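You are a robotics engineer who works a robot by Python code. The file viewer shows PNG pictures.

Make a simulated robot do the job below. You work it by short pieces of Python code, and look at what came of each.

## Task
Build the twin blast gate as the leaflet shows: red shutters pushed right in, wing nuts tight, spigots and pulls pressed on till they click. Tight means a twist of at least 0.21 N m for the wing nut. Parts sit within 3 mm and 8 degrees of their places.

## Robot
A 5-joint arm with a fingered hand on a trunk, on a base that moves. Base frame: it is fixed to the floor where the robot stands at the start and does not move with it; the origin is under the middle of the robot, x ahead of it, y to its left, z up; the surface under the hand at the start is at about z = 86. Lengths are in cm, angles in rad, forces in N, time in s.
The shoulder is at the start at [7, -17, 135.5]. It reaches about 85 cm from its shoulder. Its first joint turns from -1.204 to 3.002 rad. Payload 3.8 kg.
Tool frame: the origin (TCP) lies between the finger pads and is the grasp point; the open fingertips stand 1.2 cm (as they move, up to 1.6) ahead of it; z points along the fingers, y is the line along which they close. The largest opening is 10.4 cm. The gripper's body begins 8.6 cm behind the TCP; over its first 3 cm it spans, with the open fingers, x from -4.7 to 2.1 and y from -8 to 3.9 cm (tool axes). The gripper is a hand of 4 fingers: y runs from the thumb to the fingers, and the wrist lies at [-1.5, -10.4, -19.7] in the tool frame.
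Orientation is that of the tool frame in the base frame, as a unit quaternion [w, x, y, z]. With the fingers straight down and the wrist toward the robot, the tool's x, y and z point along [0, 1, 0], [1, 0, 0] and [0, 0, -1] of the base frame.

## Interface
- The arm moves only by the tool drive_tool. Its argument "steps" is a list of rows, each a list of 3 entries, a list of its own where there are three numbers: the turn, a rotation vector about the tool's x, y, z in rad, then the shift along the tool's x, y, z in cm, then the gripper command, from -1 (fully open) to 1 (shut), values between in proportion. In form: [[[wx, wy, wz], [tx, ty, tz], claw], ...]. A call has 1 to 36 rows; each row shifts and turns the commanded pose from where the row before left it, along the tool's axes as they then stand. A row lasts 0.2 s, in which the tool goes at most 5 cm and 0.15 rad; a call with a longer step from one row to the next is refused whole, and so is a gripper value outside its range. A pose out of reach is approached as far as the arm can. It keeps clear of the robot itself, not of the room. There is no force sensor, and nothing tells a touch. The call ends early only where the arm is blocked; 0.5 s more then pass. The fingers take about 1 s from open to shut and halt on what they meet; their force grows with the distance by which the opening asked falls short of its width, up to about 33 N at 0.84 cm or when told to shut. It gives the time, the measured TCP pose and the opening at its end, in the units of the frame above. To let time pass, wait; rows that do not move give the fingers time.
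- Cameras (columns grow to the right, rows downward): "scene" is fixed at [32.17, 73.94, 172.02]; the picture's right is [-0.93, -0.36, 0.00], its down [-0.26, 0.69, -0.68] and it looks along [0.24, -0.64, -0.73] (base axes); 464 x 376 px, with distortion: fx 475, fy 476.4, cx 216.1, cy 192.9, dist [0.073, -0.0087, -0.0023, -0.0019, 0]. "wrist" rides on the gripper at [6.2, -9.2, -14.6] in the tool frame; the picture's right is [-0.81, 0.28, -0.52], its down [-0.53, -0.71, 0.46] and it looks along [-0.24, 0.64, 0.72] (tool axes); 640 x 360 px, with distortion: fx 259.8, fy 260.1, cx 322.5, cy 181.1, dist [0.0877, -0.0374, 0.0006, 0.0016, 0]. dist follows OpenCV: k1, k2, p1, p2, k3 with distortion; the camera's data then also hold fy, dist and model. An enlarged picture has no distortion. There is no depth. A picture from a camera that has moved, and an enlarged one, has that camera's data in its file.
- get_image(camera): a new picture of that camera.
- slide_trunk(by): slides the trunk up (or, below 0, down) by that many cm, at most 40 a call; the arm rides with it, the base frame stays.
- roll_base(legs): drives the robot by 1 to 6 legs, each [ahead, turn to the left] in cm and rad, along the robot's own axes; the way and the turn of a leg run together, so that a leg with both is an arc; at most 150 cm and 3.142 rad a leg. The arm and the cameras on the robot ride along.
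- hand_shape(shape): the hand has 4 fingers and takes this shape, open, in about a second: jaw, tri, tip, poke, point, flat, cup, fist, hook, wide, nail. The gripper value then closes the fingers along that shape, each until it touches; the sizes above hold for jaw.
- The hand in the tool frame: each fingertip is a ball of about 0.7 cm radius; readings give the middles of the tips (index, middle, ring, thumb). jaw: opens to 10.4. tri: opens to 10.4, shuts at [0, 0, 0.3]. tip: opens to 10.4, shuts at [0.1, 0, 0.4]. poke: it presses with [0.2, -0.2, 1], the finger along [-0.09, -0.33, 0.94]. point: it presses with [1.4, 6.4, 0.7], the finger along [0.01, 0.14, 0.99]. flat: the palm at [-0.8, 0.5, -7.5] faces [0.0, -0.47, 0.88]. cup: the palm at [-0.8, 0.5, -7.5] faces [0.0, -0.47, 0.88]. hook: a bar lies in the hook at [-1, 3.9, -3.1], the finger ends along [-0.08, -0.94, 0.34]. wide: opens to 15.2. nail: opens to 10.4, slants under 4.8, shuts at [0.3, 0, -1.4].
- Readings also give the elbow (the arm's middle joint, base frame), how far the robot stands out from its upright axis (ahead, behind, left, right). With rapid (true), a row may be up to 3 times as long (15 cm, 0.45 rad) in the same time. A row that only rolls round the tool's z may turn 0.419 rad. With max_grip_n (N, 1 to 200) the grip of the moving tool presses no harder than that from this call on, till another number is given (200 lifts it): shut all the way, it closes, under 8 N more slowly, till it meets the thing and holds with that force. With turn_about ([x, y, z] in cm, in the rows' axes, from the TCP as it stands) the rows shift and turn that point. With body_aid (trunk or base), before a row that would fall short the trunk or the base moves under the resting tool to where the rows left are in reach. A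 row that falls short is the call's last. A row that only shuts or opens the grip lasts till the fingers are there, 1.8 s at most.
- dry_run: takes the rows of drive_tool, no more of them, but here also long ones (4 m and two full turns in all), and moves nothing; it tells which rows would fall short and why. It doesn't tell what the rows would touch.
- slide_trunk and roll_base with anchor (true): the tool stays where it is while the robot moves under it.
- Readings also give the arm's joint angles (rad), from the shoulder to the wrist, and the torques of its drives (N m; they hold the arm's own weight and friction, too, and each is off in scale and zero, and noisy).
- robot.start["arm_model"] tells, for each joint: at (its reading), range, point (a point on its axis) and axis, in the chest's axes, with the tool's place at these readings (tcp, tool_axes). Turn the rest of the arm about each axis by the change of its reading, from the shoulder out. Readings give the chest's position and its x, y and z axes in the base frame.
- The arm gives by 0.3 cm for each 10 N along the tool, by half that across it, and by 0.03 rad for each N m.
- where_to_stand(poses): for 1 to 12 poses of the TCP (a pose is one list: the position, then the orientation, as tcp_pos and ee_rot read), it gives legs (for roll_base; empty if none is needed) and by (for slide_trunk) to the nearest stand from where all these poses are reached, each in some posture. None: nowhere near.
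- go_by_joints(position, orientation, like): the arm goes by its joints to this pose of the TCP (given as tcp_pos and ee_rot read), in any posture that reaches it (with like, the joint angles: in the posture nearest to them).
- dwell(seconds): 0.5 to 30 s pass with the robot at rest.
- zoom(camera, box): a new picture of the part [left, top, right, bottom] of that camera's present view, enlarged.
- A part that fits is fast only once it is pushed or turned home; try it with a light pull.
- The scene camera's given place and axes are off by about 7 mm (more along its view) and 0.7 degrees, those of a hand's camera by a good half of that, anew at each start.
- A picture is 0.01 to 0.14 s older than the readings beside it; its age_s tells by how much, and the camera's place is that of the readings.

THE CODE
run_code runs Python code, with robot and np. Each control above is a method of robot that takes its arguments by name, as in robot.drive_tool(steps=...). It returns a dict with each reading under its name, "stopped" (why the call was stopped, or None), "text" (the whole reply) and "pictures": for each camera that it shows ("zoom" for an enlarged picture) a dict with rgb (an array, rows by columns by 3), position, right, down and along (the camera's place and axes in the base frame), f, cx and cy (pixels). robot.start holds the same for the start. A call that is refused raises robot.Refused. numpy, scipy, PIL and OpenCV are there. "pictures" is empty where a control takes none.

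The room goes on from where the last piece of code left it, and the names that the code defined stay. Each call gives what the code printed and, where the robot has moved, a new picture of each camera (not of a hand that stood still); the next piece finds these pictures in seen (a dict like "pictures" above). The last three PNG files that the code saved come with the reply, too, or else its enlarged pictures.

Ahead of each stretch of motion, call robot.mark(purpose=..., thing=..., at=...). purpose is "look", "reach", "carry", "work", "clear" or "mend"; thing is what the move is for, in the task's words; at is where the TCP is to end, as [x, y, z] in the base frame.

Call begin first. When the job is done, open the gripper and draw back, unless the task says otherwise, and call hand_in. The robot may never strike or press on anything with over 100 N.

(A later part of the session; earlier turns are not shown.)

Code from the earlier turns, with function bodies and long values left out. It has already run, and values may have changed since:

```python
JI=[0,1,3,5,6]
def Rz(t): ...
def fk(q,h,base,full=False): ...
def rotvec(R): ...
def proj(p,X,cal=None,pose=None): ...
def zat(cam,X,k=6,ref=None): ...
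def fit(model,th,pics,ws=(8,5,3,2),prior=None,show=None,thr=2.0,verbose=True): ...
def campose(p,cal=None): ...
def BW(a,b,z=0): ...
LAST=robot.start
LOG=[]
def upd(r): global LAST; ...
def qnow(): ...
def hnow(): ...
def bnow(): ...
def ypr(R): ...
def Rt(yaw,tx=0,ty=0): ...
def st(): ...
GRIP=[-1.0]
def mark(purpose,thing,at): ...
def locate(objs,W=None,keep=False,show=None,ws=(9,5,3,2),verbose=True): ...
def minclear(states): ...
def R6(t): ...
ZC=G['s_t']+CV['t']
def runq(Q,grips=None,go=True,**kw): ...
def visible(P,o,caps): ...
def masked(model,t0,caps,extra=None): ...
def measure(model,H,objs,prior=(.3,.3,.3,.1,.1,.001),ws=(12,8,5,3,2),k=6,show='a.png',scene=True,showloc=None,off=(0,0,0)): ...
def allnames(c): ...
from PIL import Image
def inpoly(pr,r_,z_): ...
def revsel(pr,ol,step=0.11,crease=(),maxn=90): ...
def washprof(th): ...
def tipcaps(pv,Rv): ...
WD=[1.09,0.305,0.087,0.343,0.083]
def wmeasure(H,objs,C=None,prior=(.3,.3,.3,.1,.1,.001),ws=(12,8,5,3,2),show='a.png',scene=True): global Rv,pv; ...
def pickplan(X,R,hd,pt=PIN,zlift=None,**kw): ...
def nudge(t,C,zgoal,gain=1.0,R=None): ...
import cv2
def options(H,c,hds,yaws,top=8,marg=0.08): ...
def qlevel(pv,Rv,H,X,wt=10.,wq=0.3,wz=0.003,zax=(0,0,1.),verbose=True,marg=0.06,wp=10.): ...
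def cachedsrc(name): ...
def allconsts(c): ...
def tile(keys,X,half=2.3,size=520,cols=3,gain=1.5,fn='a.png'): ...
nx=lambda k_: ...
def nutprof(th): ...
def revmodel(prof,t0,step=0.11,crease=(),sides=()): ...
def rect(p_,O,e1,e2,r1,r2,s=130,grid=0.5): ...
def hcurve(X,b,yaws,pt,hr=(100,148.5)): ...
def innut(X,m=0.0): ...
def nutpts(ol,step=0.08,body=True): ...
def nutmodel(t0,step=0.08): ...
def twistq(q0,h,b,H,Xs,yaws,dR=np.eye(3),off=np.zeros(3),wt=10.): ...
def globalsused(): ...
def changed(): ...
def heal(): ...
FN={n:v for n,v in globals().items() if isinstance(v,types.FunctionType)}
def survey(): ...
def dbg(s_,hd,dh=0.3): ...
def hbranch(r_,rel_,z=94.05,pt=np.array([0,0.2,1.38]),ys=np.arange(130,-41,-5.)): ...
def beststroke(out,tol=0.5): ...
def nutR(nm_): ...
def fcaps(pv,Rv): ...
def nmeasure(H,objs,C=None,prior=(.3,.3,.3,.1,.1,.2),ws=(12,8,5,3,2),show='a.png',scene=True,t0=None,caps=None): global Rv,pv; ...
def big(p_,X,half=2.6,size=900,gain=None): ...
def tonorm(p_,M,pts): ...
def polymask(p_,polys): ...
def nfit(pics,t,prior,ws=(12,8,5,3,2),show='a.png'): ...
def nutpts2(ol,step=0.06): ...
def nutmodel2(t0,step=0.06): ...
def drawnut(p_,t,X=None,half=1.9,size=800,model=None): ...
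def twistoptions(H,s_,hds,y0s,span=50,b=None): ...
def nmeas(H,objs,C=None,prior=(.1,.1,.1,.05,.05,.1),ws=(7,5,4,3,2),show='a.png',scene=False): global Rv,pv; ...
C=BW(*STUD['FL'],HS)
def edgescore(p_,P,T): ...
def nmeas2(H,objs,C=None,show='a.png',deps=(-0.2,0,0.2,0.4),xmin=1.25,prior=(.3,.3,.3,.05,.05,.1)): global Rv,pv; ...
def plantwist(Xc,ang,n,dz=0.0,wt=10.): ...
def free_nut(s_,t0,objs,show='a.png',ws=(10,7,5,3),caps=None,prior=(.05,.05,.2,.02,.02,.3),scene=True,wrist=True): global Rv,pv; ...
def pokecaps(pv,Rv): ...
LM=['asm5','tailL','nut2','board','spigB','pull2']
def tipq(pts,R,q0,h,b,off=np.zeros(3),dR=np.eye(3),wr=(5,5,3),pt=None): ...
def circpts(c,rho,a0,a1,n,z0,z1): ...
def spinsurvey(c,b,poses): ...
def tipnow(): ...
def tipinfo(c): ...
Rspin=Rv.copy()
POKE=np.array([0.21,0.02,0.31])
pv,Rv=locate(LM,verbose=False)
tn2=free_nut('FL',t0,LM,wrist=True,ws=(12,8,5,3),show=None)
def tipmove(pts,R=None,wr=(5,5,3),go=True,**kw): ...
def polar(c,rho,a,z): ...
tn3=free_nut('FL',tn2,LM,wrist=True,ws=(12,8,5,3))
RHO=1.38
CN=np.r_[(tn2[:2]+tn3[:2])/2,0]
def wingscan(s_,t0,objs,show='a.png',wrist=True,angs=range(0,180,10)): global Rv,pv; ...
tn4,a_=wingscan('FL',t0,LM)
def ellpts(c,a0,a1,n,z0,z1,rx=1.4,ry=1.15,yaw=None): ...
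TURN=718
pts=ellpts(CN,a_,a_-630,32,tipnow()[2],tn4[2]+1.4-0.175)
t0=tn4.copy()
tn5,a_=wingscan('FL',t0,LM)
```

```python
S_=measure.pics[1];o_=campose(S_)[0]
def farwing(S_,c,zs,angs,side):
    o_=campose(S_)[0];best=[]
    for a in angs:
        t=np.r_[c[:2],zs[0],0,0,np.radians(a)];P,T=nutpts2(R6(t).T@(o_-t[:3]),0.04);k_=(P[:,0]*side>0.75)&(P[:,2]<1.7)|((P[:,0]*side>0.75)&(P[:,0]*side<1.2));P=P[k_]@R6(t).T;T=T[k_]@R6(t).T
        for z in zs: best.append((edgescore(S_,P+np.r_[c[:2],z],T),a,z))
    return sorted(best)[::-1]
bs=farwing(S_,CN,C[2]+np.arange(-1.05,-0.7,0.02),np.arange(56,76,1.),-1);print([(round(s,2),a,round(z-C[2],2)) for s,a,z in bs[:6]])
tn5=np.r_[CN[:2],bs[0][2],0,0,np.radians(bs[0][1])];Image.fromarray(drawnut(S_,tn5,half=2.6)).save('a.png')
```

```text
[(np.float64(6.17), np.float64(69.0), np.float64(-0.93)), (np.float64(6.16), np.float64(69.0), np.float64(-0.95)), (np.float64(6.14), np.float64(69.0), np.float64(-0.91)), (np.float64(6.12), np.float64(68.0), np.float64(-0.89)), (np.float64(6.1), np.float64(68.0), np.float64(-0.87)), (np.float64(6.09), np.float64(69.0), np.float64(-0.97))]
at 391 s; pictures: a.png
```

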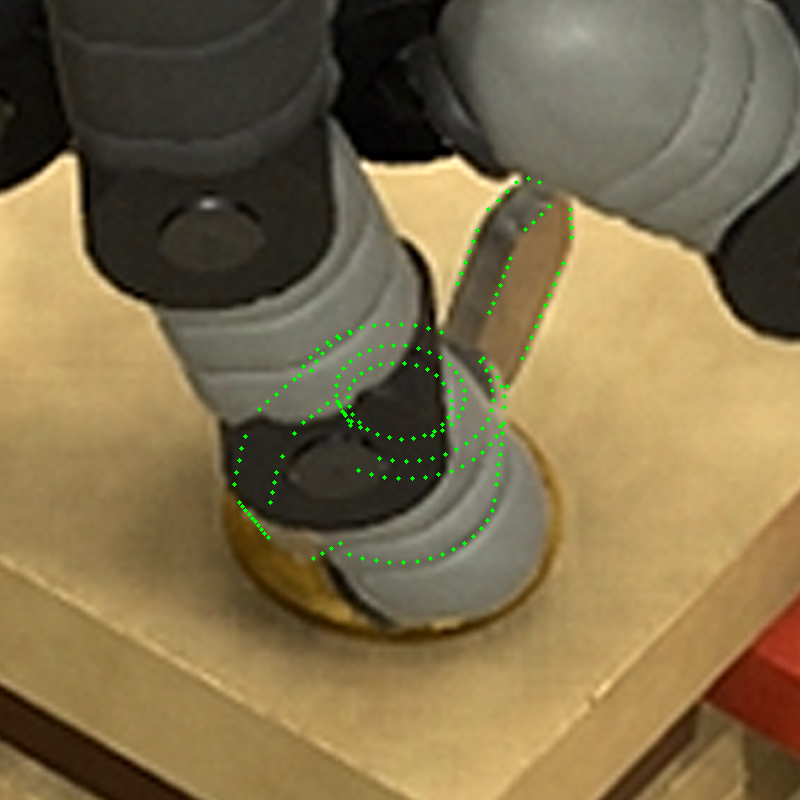

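```python
TURN+=644
pts=ellpts(CN,110,0,7,tipnow()[2],C[2]-0.96+1.45)
Q=tipmove(pts,R=Rspin);st()
t0=tn5.copy();t0[2]=C[2]-0.95
tn6,a_=wingscan('FL',t0,LM)
```

```text
dev [0.   1.09 0.52 0.93] step 0.03
t 393.2 tcp [48.21  4.74 95.07] ypr [27.128 -0.901  5.116] w 0.0 q [-0.866  1.267  2.168 -0.82   1.693] h 139.7 base [-1.53   1.79  54.118] moderr [ 0.144 -0.204  0.038] [-0.006 -0.003  0.001] tq [ -1.89  10.85 -11.74  -8.1   -1.43]
fit [47.979  3.691 93.293 -0.031 -0.056  1.082] n 107 med 0.39 inl 0.79
nut off [ 0.038 -0.028 -0.906] tilt [-1.8 -3.2] wing 62.0
tip rho 1.24 ang 83.5 z 1.53 finger [ 0.37 -0.82 -0.08]
real tip rho 1.17, behind wing by 63 deg; normal 1.04 along 0.53
at 393 s; pictures: scene, wrist, a.png
```

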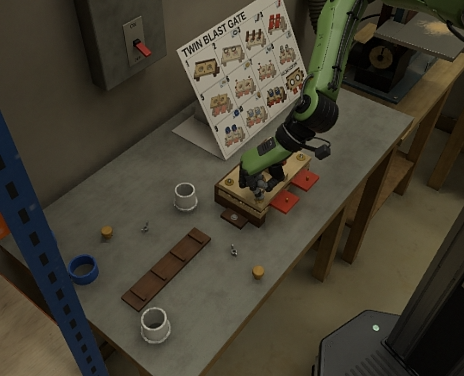

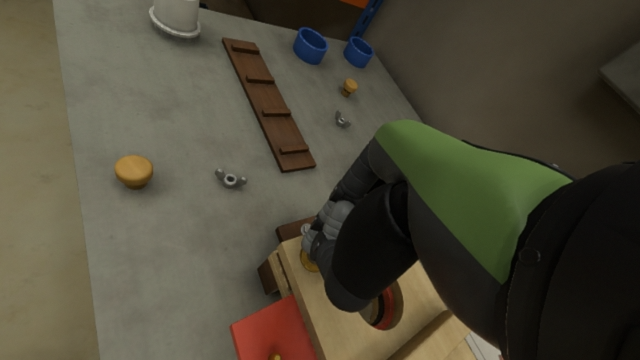

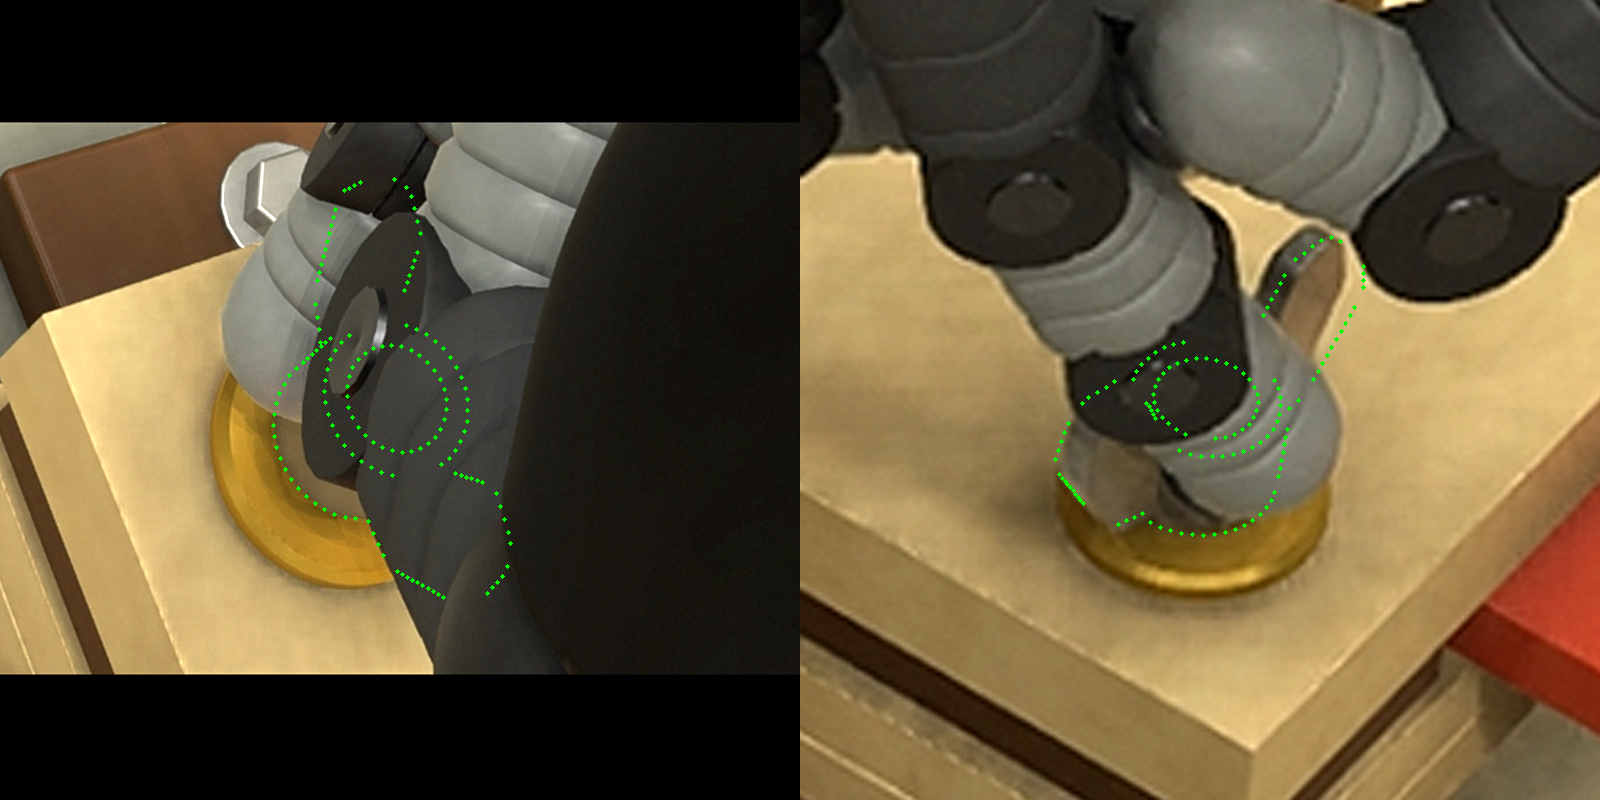

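```python
print(LAST['stopped'],LAST['text'][:200])
def tqnow(): return np.array(LAST['joint_torques'])[JI] if 'joint_torques' in LAST else None
print([k for k in LAST.keys()])
def force(dtq,pt=POKE,sig=(0.7,0.7,0.45,0.2,0.07),verbose=True):
    """force (N) that the hand puts on the world at tool point pt, from the change in drive torques"""
    p,R,pts,axs=fk(qnow(),hnow(),bnow(),True);X=p+R@pt;J=np.cross(axs,X-pts)/100;Wt_=1/np.array(sig)
    F=np.linalg.lstsq(J*Wt_[:,None],dtq*Wt_,rcond=None)[0]
    if verbose: print('F',F.round(1),'|F| %.1f dir %.0f'%(np.linalg.norm(F),np.degrees(np.arctan2(F[1],F[0]))),'resid',(dtq-J@F).round(2))
    return F
tq0=np.array([2.4,7.9,2.6,0.1,0.22]);F=force(np.array([-1.89,10.85,-11.74,-8.1,-1.43])-tq0,pt=np.array([0.3,-0.3,-0.4]))
bs=farwing(measure.pics[1],CN,C[2]+np.arange(-1.05,-0.8,0.02),np.arange(56,76,1.),-1);print([(round(s,2),a,round(z-C[2],2)) for s,a,z in bs[:4]])
print((pv+Rv@np.array(LAST['fingertips'])[0]-np.r_[CN[:2],C[2]-0.96]).round(2))
```

```text
None time_s: 393.2
tcp_pos: [48.21, 4.74, 95.07]
ee_rot: [-0.034, 0.521, 0.853, 0.03]
grip_width: 0.0
shape: poke
fingertips: [[0.37, -0.82, -0.08], [-0.93, -0.41, -4.74], [-2.41, -0.66, -5.48], [0.57, -0.
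['stopped', 'text', 'time_s', 'tcp_pos', 'ee_rot', 'grip_width', 'shape', 'fingertips', 'joint angles', 'joint torques', 'elbow', "joints allow a turn about the tool's z of", 'trunk travel left (down, up)', 'robot x, y, heading', 'stands out', 'chest position', 'chest axes', 'pictures']
F [ 16.9 -39.1  15.7] |F| 45.4 dir -67 resid [ 1.51  0.63 -0.01  0.4  -0.39]
[(np.float64(5.97), np.float64(67.0), np.float64(-0.89)), (np.float64(5.95), np.float64(67.0), np.float64(-0.87)), (np.float64(5.92), np.float64(67.0), np.float64(-0.91)), (np.float64(5.85), np.float64(66.0), np.float64(-0.83))]
[-0.66  0.94  1.97]
at 393 s; pictures: none, as the robot has not moved
```

```python
def tqnow(): return np.array(LAST['joint torques'])[JI]
print(tqnow(),Q[-1],qnow())
zs_=C[2]-0.96;wa=68
def wingpt(wa,r_,n_,z_): 
    e=np.array([np.cos(np.radians(wa)),np.sin(np.radians(wa)),0]);return np.r_[CN[:2],zs_+z_]+r_*e+n_*np.cross([0,0,1],e)
b_=np.r_[-1.25,1.15,np.radians(54.01)]
for yw,wr in [(68,(5,5,3)),(68,(3,5,8)),(60,(3,5,8)),(55,(3,5,8)),(68,(1,5,8))]:
    Qx,dev=tipq([wingpt(wa,1.3,1.3,1.3)],Rt(yw),Q[-1],139.6,b_,wr=wr);print(yw,Qx[0].round(2),ypr(fk(Qx[0],139.6,b_)[1]).round(1))
```

```text
[ -1.89  10.85 -11.74  -8.1   -1.43] [-0.878  1.299  2.155 -0.837  1.704] [-0.866  1.267  2.168 -0.82   1.693]
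68 [-0.98  1.54  2.08 -0.42  1.35] [65.6  2.5 -2. ]
68 [-0.99  1.58  2.07 -0.39  1.36] [67.8  3.3 -1.9]
60 [-0.96  1.49  2.1  -0.48  1.39] [59.9  1.4 -0.9]
55 [-0.93  1.43  2.11 -0.54  1.41] [55.   0.3 -0.2]
68 [-1.    1.59  2.06 -0.38  1.37] [67.9  3.7 -1.6]
at 393 s; pictures: none, as the robot has not moved
```

```python
def runq(Q,grips=None,go=True,q0=None,**kw):
    """one row per joint vector"""
    h,b=hnow(),bnow();poses=[fk(q,h,b) for q in np.vstack([qnow() if q0 is None else q0,Q])];rows=[]
    grips=[GRIP[0]]*len(Q) if grips is None else list(grips)
    for (p0,R0),(p1_,R1),g in zip(poses[:-1],poses[1:],grips):
        rows.append([rotvec(R0.T@R1).tolist(),(R0.T@(p1_-p0)).tolist(),float(g)])
    m,who=minclear([(q,h,b) for q in Q]);assert m>1.5,(m,who)
    assert max(np.linalg.norm(r_[0]) for r_ in rows)<0.15
    if not go: return rows
    GRIP[0]=grips[-1];return upd(robot.drive_tool(steps=rows,**kw))
FN['runq']=runq
qc=Q[-1].copy();pc_,Rc_=fk(qc,hnow(),bnow());off_=pts[-1]-(pc_+Rc_@POKE)+np.array([0.1,0.05,0])
Qa,_=tipq([(pts[-1]+wingpt(wa,1.0,1.55,1.45))/2,wingpt(wa,1.0,1.55,1.45)],Rspin,qc,hnow(),bnow(),off=off_);Qs=list(Qa)
for s in np.linspace(0,1,8)[1:]:
    Qx,dev=tipq([wingpt(wa,1.0+0.3*s,1.6-0.35*s**2,1.45-0.15*s)],Rt(28+40*s),Qs[-1],hnow(),bnow(),off=off_,wr=(3,5,8));Qs.append(Qx[0])
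print([ypr(fk(q,hnow(),bnow())[1]).round(0).tolist() for q in Qs])
mark('work','wing nut',wingpt(wa,1.3,0.7,1.3)-Rt(68)@POKE)
runq(np.array(Qs),q0=qc);st()
LM2=['asm5','tailL','nut2','pull2','board']
pv,Rv=locate(LM2,verbose=False)
def wingrel(wa):
    d=pv+Rv@np.array(LAST['fingertips'])[0]-np.r_[CN[:2],zs_];e=np.array([np.cos(np.radians(wa)),np.sin(np.radians(wa)),0]);print('tip along %.2f normal %.2f z %.2f'%(d@e,d@np.cross([0,0,1],e),d[2]),'finger',LAST['fingertips'][0])
t0=np.r_[CN[:2],zs_,0,0,np.radians(68)];tn7=free_nut('FL',t0,LM2,ws=(8,5,3));wingrel(np.degrees(tn7[5]))
```

```text
[[28.0, -1.0, 4.0], [28.0, -2.0, 4.0], [34.0, -2.0, 2.0], [39.0, -2.0, 2.0], [45.0, -1.0, 1.0], [51.0, -0.0, 0.0], [57.0, 1.0, -0.0], [62.0, 2.0, -1.0], [68.0, 3.0, -2.0]]
STOPPED: stopped in row 5: the arm was blocked; the commanded pose is now the measured one
t 394.6 tcp [47.75  4.78 95.49] ypr [36.36  -2.256 -0.144] w 0.0 q [-0.84   1.234  2.213 -0.852  1.466] h 139.55 base [-0.92   0.98  54.056] moderr [-0.099  0.056 -0.065] [0.002 0.002 0.   ] tq [1.37 7.75 3.16 0.07 0.31]
fit [47.994  3.685 93.256 -0.003 -0.012  1.126] n 139 med 0.21 inl 0.96
nut off [ 0.054 -0.029 -0.942] tilt [-0.1 -0.7] wing 64.5
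tip along 0.55 normal 0.96 z 2.09 finger [0.21, -0.49, 0.12]
at 395 s; pictures: scene, wrist, a.png
```

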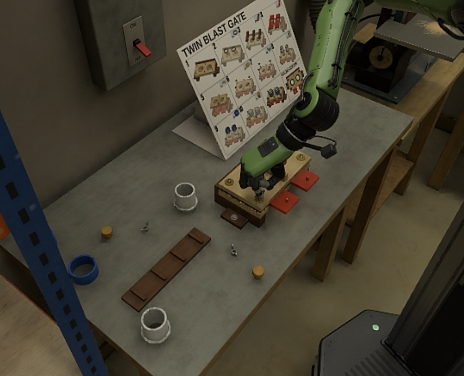

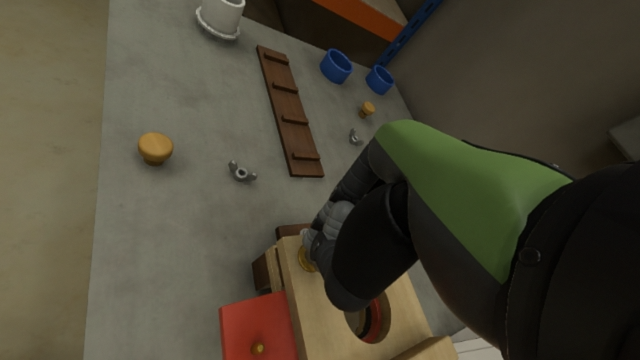

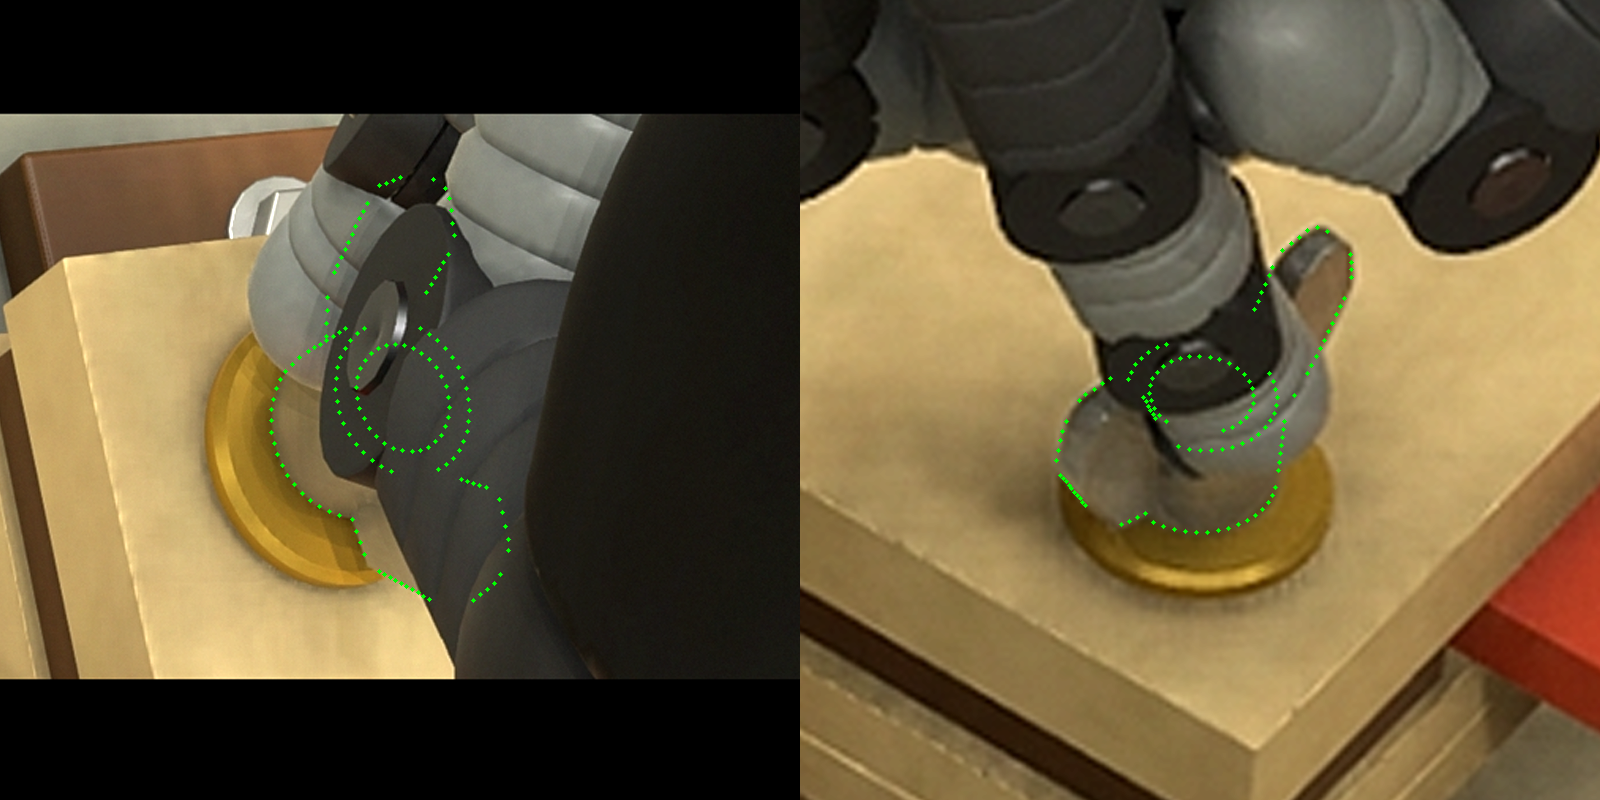

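```python
wa=66
def nomrel(wa):
    d=tipnow()-np.r_[CN[:2],zs_];e=np.array([np.cos(np.radians(wa)),np.sin(np.radians(wa)),0]);o_=np.array([d@e,d@np.cross([0,0,1],e),d[2]]);print('unloaded tip along %.2f normal %.2f z %.2f'%tuple(o_));return o_
o_=nomrel(wa);print(LOG[-1] if len(str(LOG[-1]))<600 else '')
mark('mend','wing nut',wingpt(wa,1.2,1.7,1.9)-Rv@POKE)
tipmove([wingpt(wa,*(o_+(np.array([1.2,1.7,1.9])-o_)*s)) for s in (0.33,0.67,1)]);st()
pv,Rv=locate(LM2,verbose=False);tn7=free_nut('FL',t0,LM2,ws=(8,5,3));wingrel(np.degrees(tn7[5]))
```

```text
unloaded tip along 1.02 normal 0.70 z 1.92

dev [0.   0.62 0.45 0.25] step 0.03
t 395.7 tcp [47.2   5.11 95.35] ypr [36.084 -2.866  0.686] w 0.0 q [-0.815  1.173  2.21  -0.843  1.412] h 139.72 base [-1.16   1.17  53.851] moderr [-0.021 -0.102 -0.079] [-0.001  0.002 -0.001] tq [1.51 8.23 3.26 0.16 0.21]
fit [47.953  3.774 93.365  0.    -0.003  0.982] n 99 med 0.27 inl 0.81
nut off [-0.013  0.043 -0.834] tilt [ 0.  -0.2] wing 56.3
tip along 0.85 normal 1.62 z 1.80 finger [0.19, 0.03, 0.33]
at 396 s; pictures: scene, wrist, a.png
```

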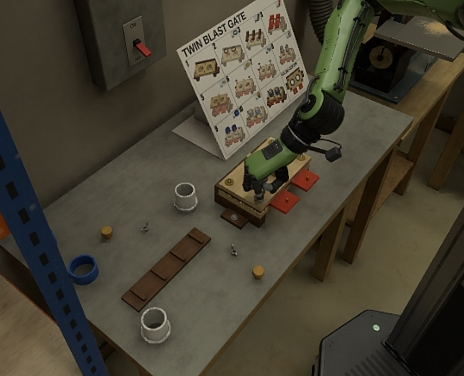

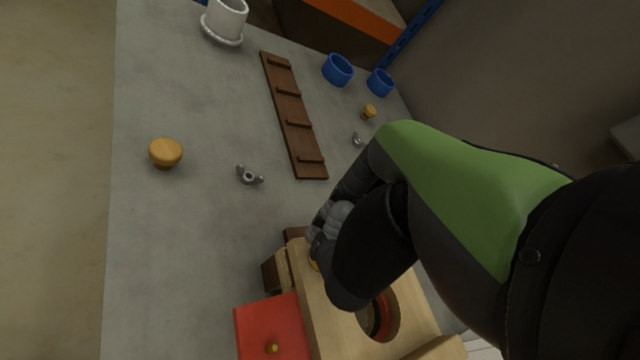

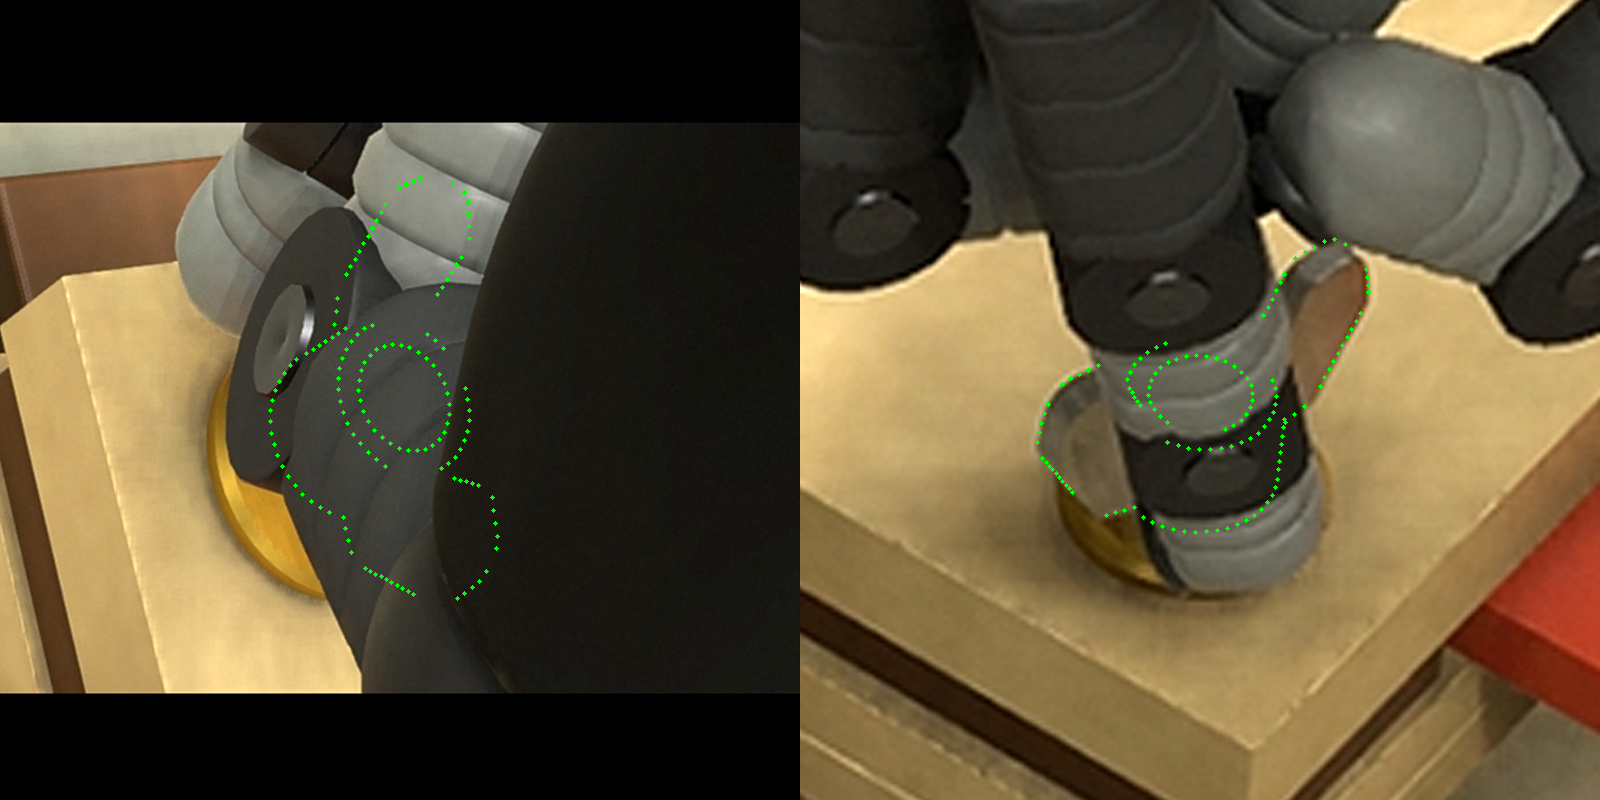

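```python
wa=56;o_=nomrel(wa);TQ0=tqnow()
pts=[wingpt(wa,1.1,1.5,1.55),wingpt(wa,1.25,1.25,1.3),wingpt(wa,1.28,0.85,1.3),wingpt(wa-12,1.28,0.8,1.3),wingpt(wa-25,1.28,0.8,1.3)]
mark('work','wing nut',pts[-1]-Rv@POKE)
Rspin=Rv.copy();Q=tipmove(pts,R=Rspin);st();F=force(tqnow()-TQ0)
def nutangle(angs,show='a.png'):
    S_=zat('scene',np.r_[CN[:2],zs_+0.9],6);o_=campose(S_)[0];cp=pokecaps(pv,Rv);sc=[]
    for a in angs:
        t=np.r_[CN[:2],zs_+0.01,0,0,np.radians(a)];P,T=nutpts(R6(t).T@(o_-t[:3]),0.05,body=False);P=P@R6(t).T+t[:3];T=T@R6(t).T;k_=visible(P,o_,cp);sc.append(edgescore(S_,P[k_],T[k_]) if k_.sum()>10 else 0)
    t=np.r_[CN[:2],zs_+0.01,0,0,np.radians(list(angs)[int(np.argmax(sc))])]
    t=fit(masked(nutmodel(t,0.05),t,cp),t,[S_],ws=(3,2),prior=[.002,.002,.05,.0005,.0005,.1],verbose=False)
    im=drawnut(S_,t,half=3.2,model=nutmodel);_,M_=big(S_,t[:3]+[0,0,0.9],3.2,800);c_=pv+Rv@np.array(LAST['fingertips'])[0];uv=proj(S_,c_)[0]@M_[:,:2].T+M_[:,2];cv2.circle(im,(int(uv[0]),int(uv[1])),87,(0,0,255),1)
    if show: Image.fromarray(im).save(show)
    print('wing %.1f z %.3f'%(np.degrees(t[5]),t[2]-C[2]));return np.degrees(t[5])
pv,Rv=locate(LM2,verbose=False);wa=nutangle(np.arange(15,65,1.5));wingrel(wa)
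```

```text
unloaded tip along 0.84 normal 1.65 z 1.82
dev [0.   0.59 0.49 0.2 ] step 0.03
t 397.2 tcp [48.61  5.03 94.88] ypr [36.694 -3.486  0.723] w 0.0 q [-0.81   1.192  2.154 -0.782  1.422] h 139.72 base [-1.15  1.15 53.88] moderr [-0.169  0.057 -0.042] [ 0.001  0.001 -0.   ] tq [ 1.77  8.95  2.01 -0.33  0.15]
F [ 2.9 -0.9 -0.2] |F| 3.0 dir -16 resid [-0.14  0.24 -0.03  0.01  0.01]
wing 37.8 z -0.902
tip along 1.27 normal 0.76 z 1.34 finger [0.19, -0.1, 0.32]
at 397 s; pictures: scene, wrist, a.png
```

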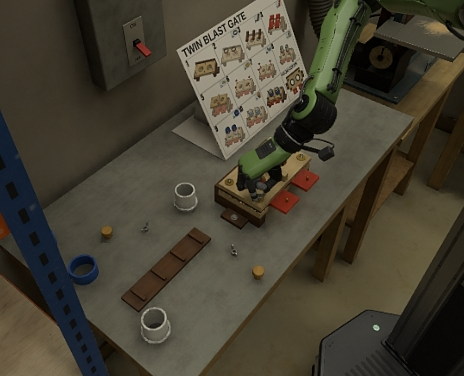

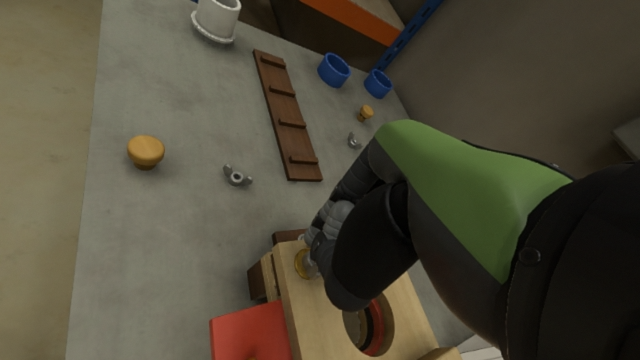

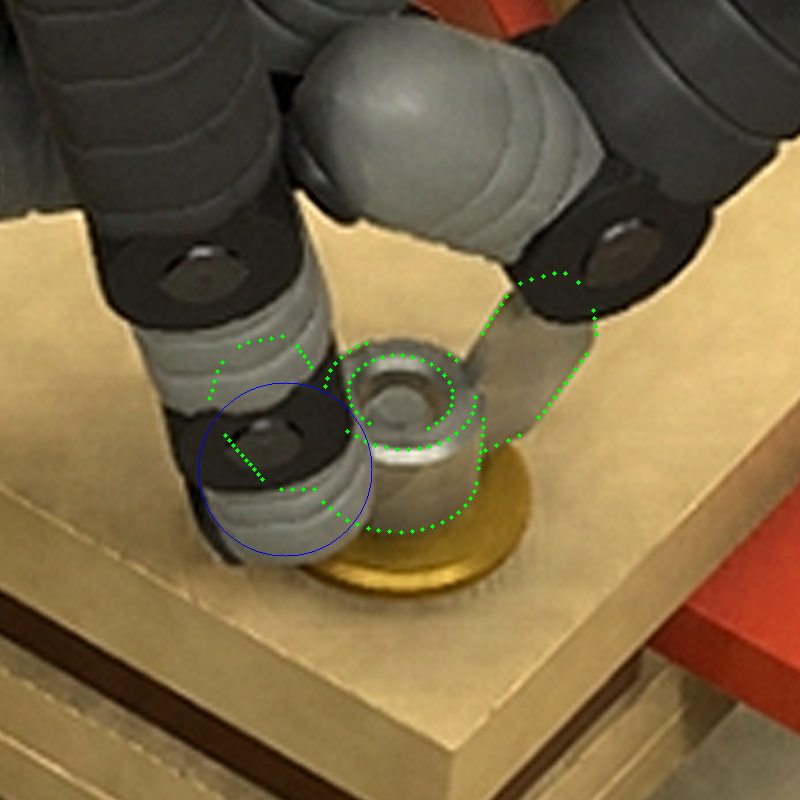

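```python
def pushon(wa,da,n=3,r_=1.28,nn=0.78,z_=1.3,R=None):
    o_=nomrel(wa);pts=[wingpt(wa-da*s,*(o_+(np.array([r_,nn,z_])-o_)*min(1,2*s))) for s in np.linspace(0,1,n+1)[1:]]
    tipmove(pts,R=Rspin if R is None else R);st();return force(tqnow()-TQ0)
F=pushon(wa,40,4,r_=1.2)
pv,Rv=locate(LM2,verbose=False);wa=nutangle(np.arange(-15,45,1.5));wingrel(wa)
```

```text
unloaded tip along 1.39 normal 0.78 z 1.36
dev [0.   0.36 0.24 0.22] step 0.02
t 398.5 tcp [49.37  4.23 94.7 ] ypr [35.834 -2.456  0.484] w 0.0 q [-0.838  1.248  2.135 -0.77   1.492] h 139.58 base [-1.25   1.15  53.872] moderr [-0.024  0.064  0.046] [0.001 0.003 0.002] tq [ 0.79  8.5   2.07 -0.25  0.21]
F [ 1.7 -0.5 -2.5] |F| 3.0 dir -16 resid [-0.37  0.34 -0.04 -0.05  0.06]
wing 0.9 z -0.911
tip along 1.58 normal 0.76 z 1.13 finger [0.18, 0.28, 0.39]
at 398 s; pictures: scene, wrist, a.png
```

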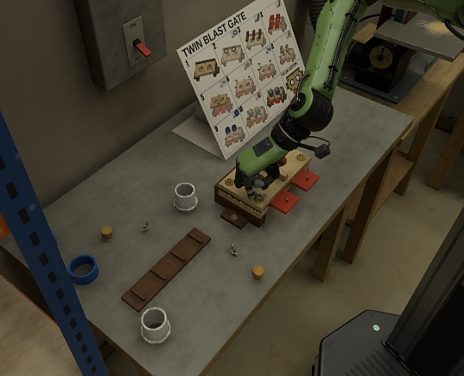

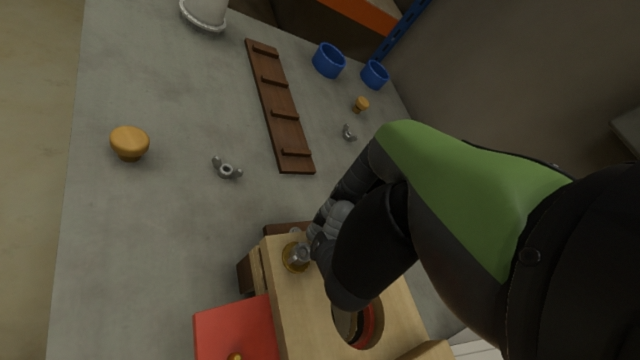

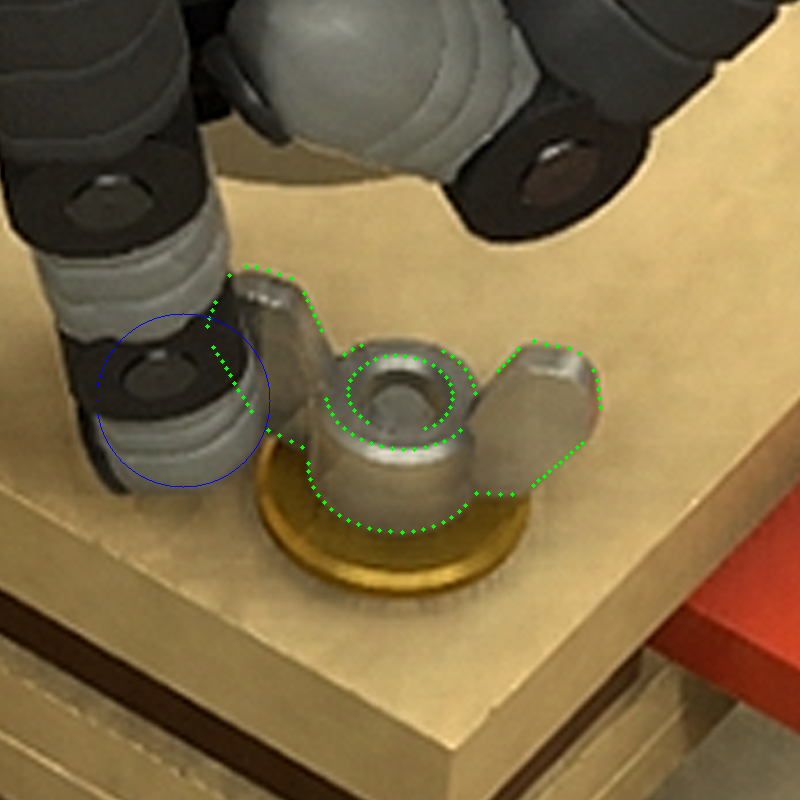

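```python
t0=np.r_[CN[:2],zs_+0.04,0,0,np.radians(wa)];tn8=free_nut('FL',t0,LM2+['spigB'],ws=(8,5,3))
def washtop(t0,pics):
    c=np.r_[t0[:2],BW(0,0,ZC)[2],0,0,0]
    def mk(c):
        m=revmodel(washprof,c,0.06,crease=(3,4));memo={}
        def mm(th,o,k):
            P,T=m(th,o,k);key=tuple(np.round(o))
            if key not in memo:
                V=o-P;V/=np.linalg.norm(V,axis=1)[:,None];X=(P[:,None]+V[:,None]*np.linspace(0,4,60)[None,:,None]-t0[:3])@R6(t0)
                memo[key]=~innut(X).any(1)&(np.linalg.norm(P[:,:2]-c[:2],axis=1)>0.8)&visible(P,o,pokecaps(pv,Rv))&(P[:,2]>c[2]+0.15)
            return P[memo[key]],T[memo[key]]
        return mm
    c=fit(mk(c),c,pics,ws=(4,3,2),prior=[.05,.05,.1,.0005,.0005,.0005],show='b.png');print('washer top',c[2]+WD[1]-C[2],'gap',t0[2]-c[2]-WD[1])
washtop(tn8,measure.pics)
```

```text
fit [47.985  3.686 93.278  0.003 -0.002  0.023] n 538 med 0.31 inl 0.86
nut off [ 0.045 -0.031 -0.92 ] tilt [ 0.2 -0.1] wing 1.3
fit [47.966  3.659 92.905  0.    -0.     0.   ] n 211 med 0.42 inl 0.75
washer top -0.9886605936778636 gap 0.06837251250973225
at 398 s; pictures: a.png, b.png
```

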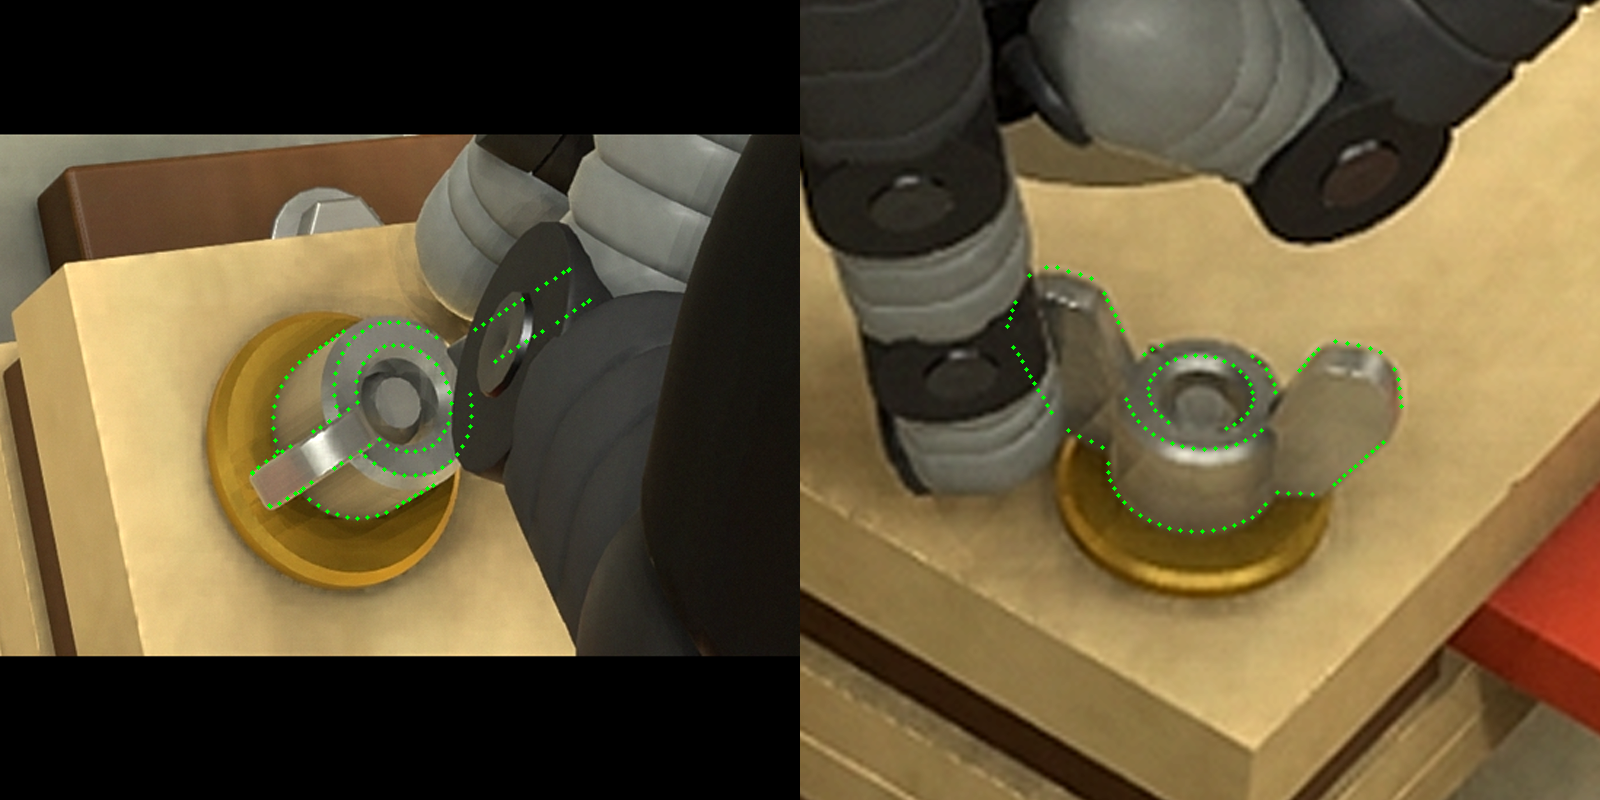

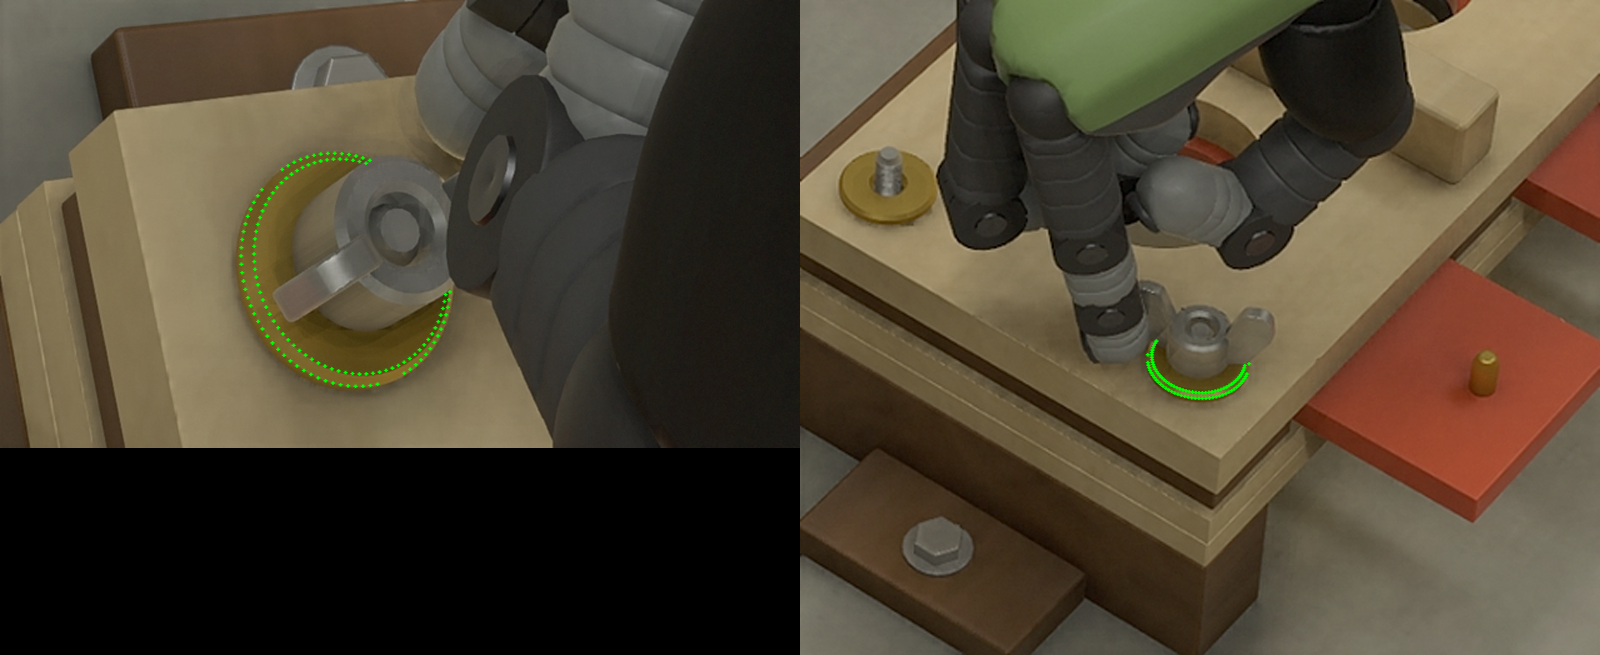

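```python
def ffpt(wa,z_,r_=1.22,nn=0.8,yaw=None,kp=0.5,kb=0.75):
    yaw=ypr(Rspin)[0] if yaw is None else yaw;c=np.cos(np.radians(wa+90-yaw));yh=np.array([np.cos(np.radians(yaw)),np.sin(np.radians(yaw)),0])
    return wingpt(wa,r_,nn,z_)-(kp if c>0 else kb)*c*yh
def spin(wa,da,n,z0=1.3,z1=None,R=None,**kw):
    z1=z0 if z1 is None else z1;s=np.linspace(0,1,n+1)[1:];pts=np.array([ffpt(wa-da*x,z0+(z1-z0)*x,**kw) for x in s])
    e=tipnow()-ffpt(wa,z0,**kw);pts[0]+=e*0.4
    tipmove(pts,R=Rspin if R is None else R);st();return force(tqnow()-TQ0)
F=spin(1,115,7)
pv,Rv=locate(LM2,verbose=False);wa=nutangle(np.arange(-135,-40,1.5));wingrel(wa)
```

```text
dev [0.   4.48 1.5  4.27] step 0.04
t 400.5 tcp [48.2   1.81 94.75] ypr [31.52   0.829 -2.041] w 0.0 q [-0.92   1.326  2.192 -0.885  1.618] h 139.7 base [-1.2    1.01  53.859] moderr [ 0.095  0.081 -0.062] [0.002 0.002 0.001] tq [2.3  7.29 3.75 0.32 0.25]
F [-0.3  1.   0.2] |F| 1.0 dir 110 resid [ 0.49 -0.99  0.06 -0.06 -0.  ]
wing -116.5 z -0.961
tip along 1.71 normal 0.60 z 1.37 finger [0.23, -0.25, 0.21]
at 401 s; pictures: scene, wrist, a.png
```

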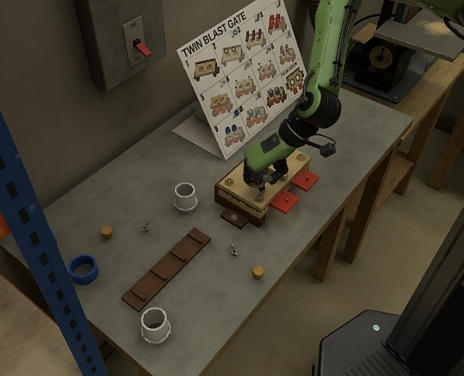

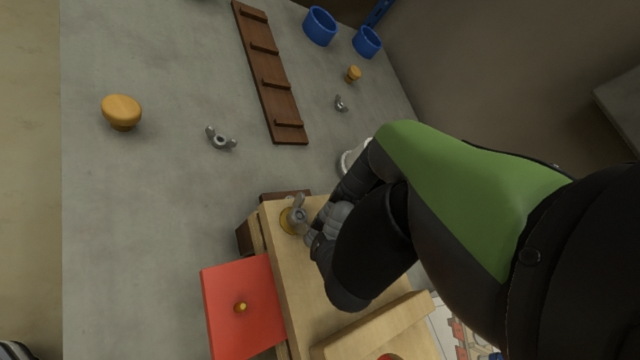

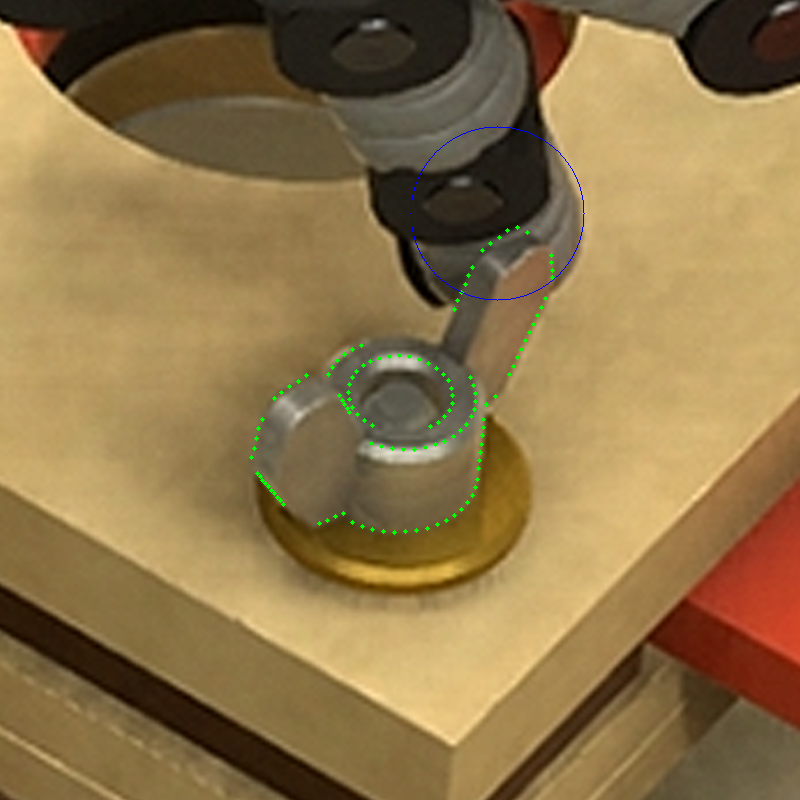

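```python
TQ0=np.array([2.3,7.7,2.9,0.1,0.22])
F=pushon(wa,30,4,r_=1.15)
pv,Rv=locate(LM2,verbose=False);wa=nutangle(np.arange(-165,-100,1.5));wingrel(wa)
```

```text
unloaded tip along 1.49 normal 0.76 z 1.26
dev [0.   4.4  1.68 4.03] step 0.01
t 401.8 tcp [47.58  2.16 94.72] ypr [32.858  0.751 -1.975] w 0.0 q [-0.913  1.311  2.206 -0.887  1.583] h 139.48 base [-1.2    0.99  53.864] moderr [-0.015  0.083 -0.014] [0.003 0.003 0.001] tq [2.27 7.54 3.83 0.53 0.36]
F [-1.4  1.8 -0.4] |F| 2.3 dir 127 resid [-0.22 -0.01  0.   -0.07  0.06]
wing -137.6 z -0.962
tip along 1.26 normal 0.66 z 1.36 finger [0.2, 0.04, 0.27]
at 402 s; pictures: scene, wrist, a.png
```

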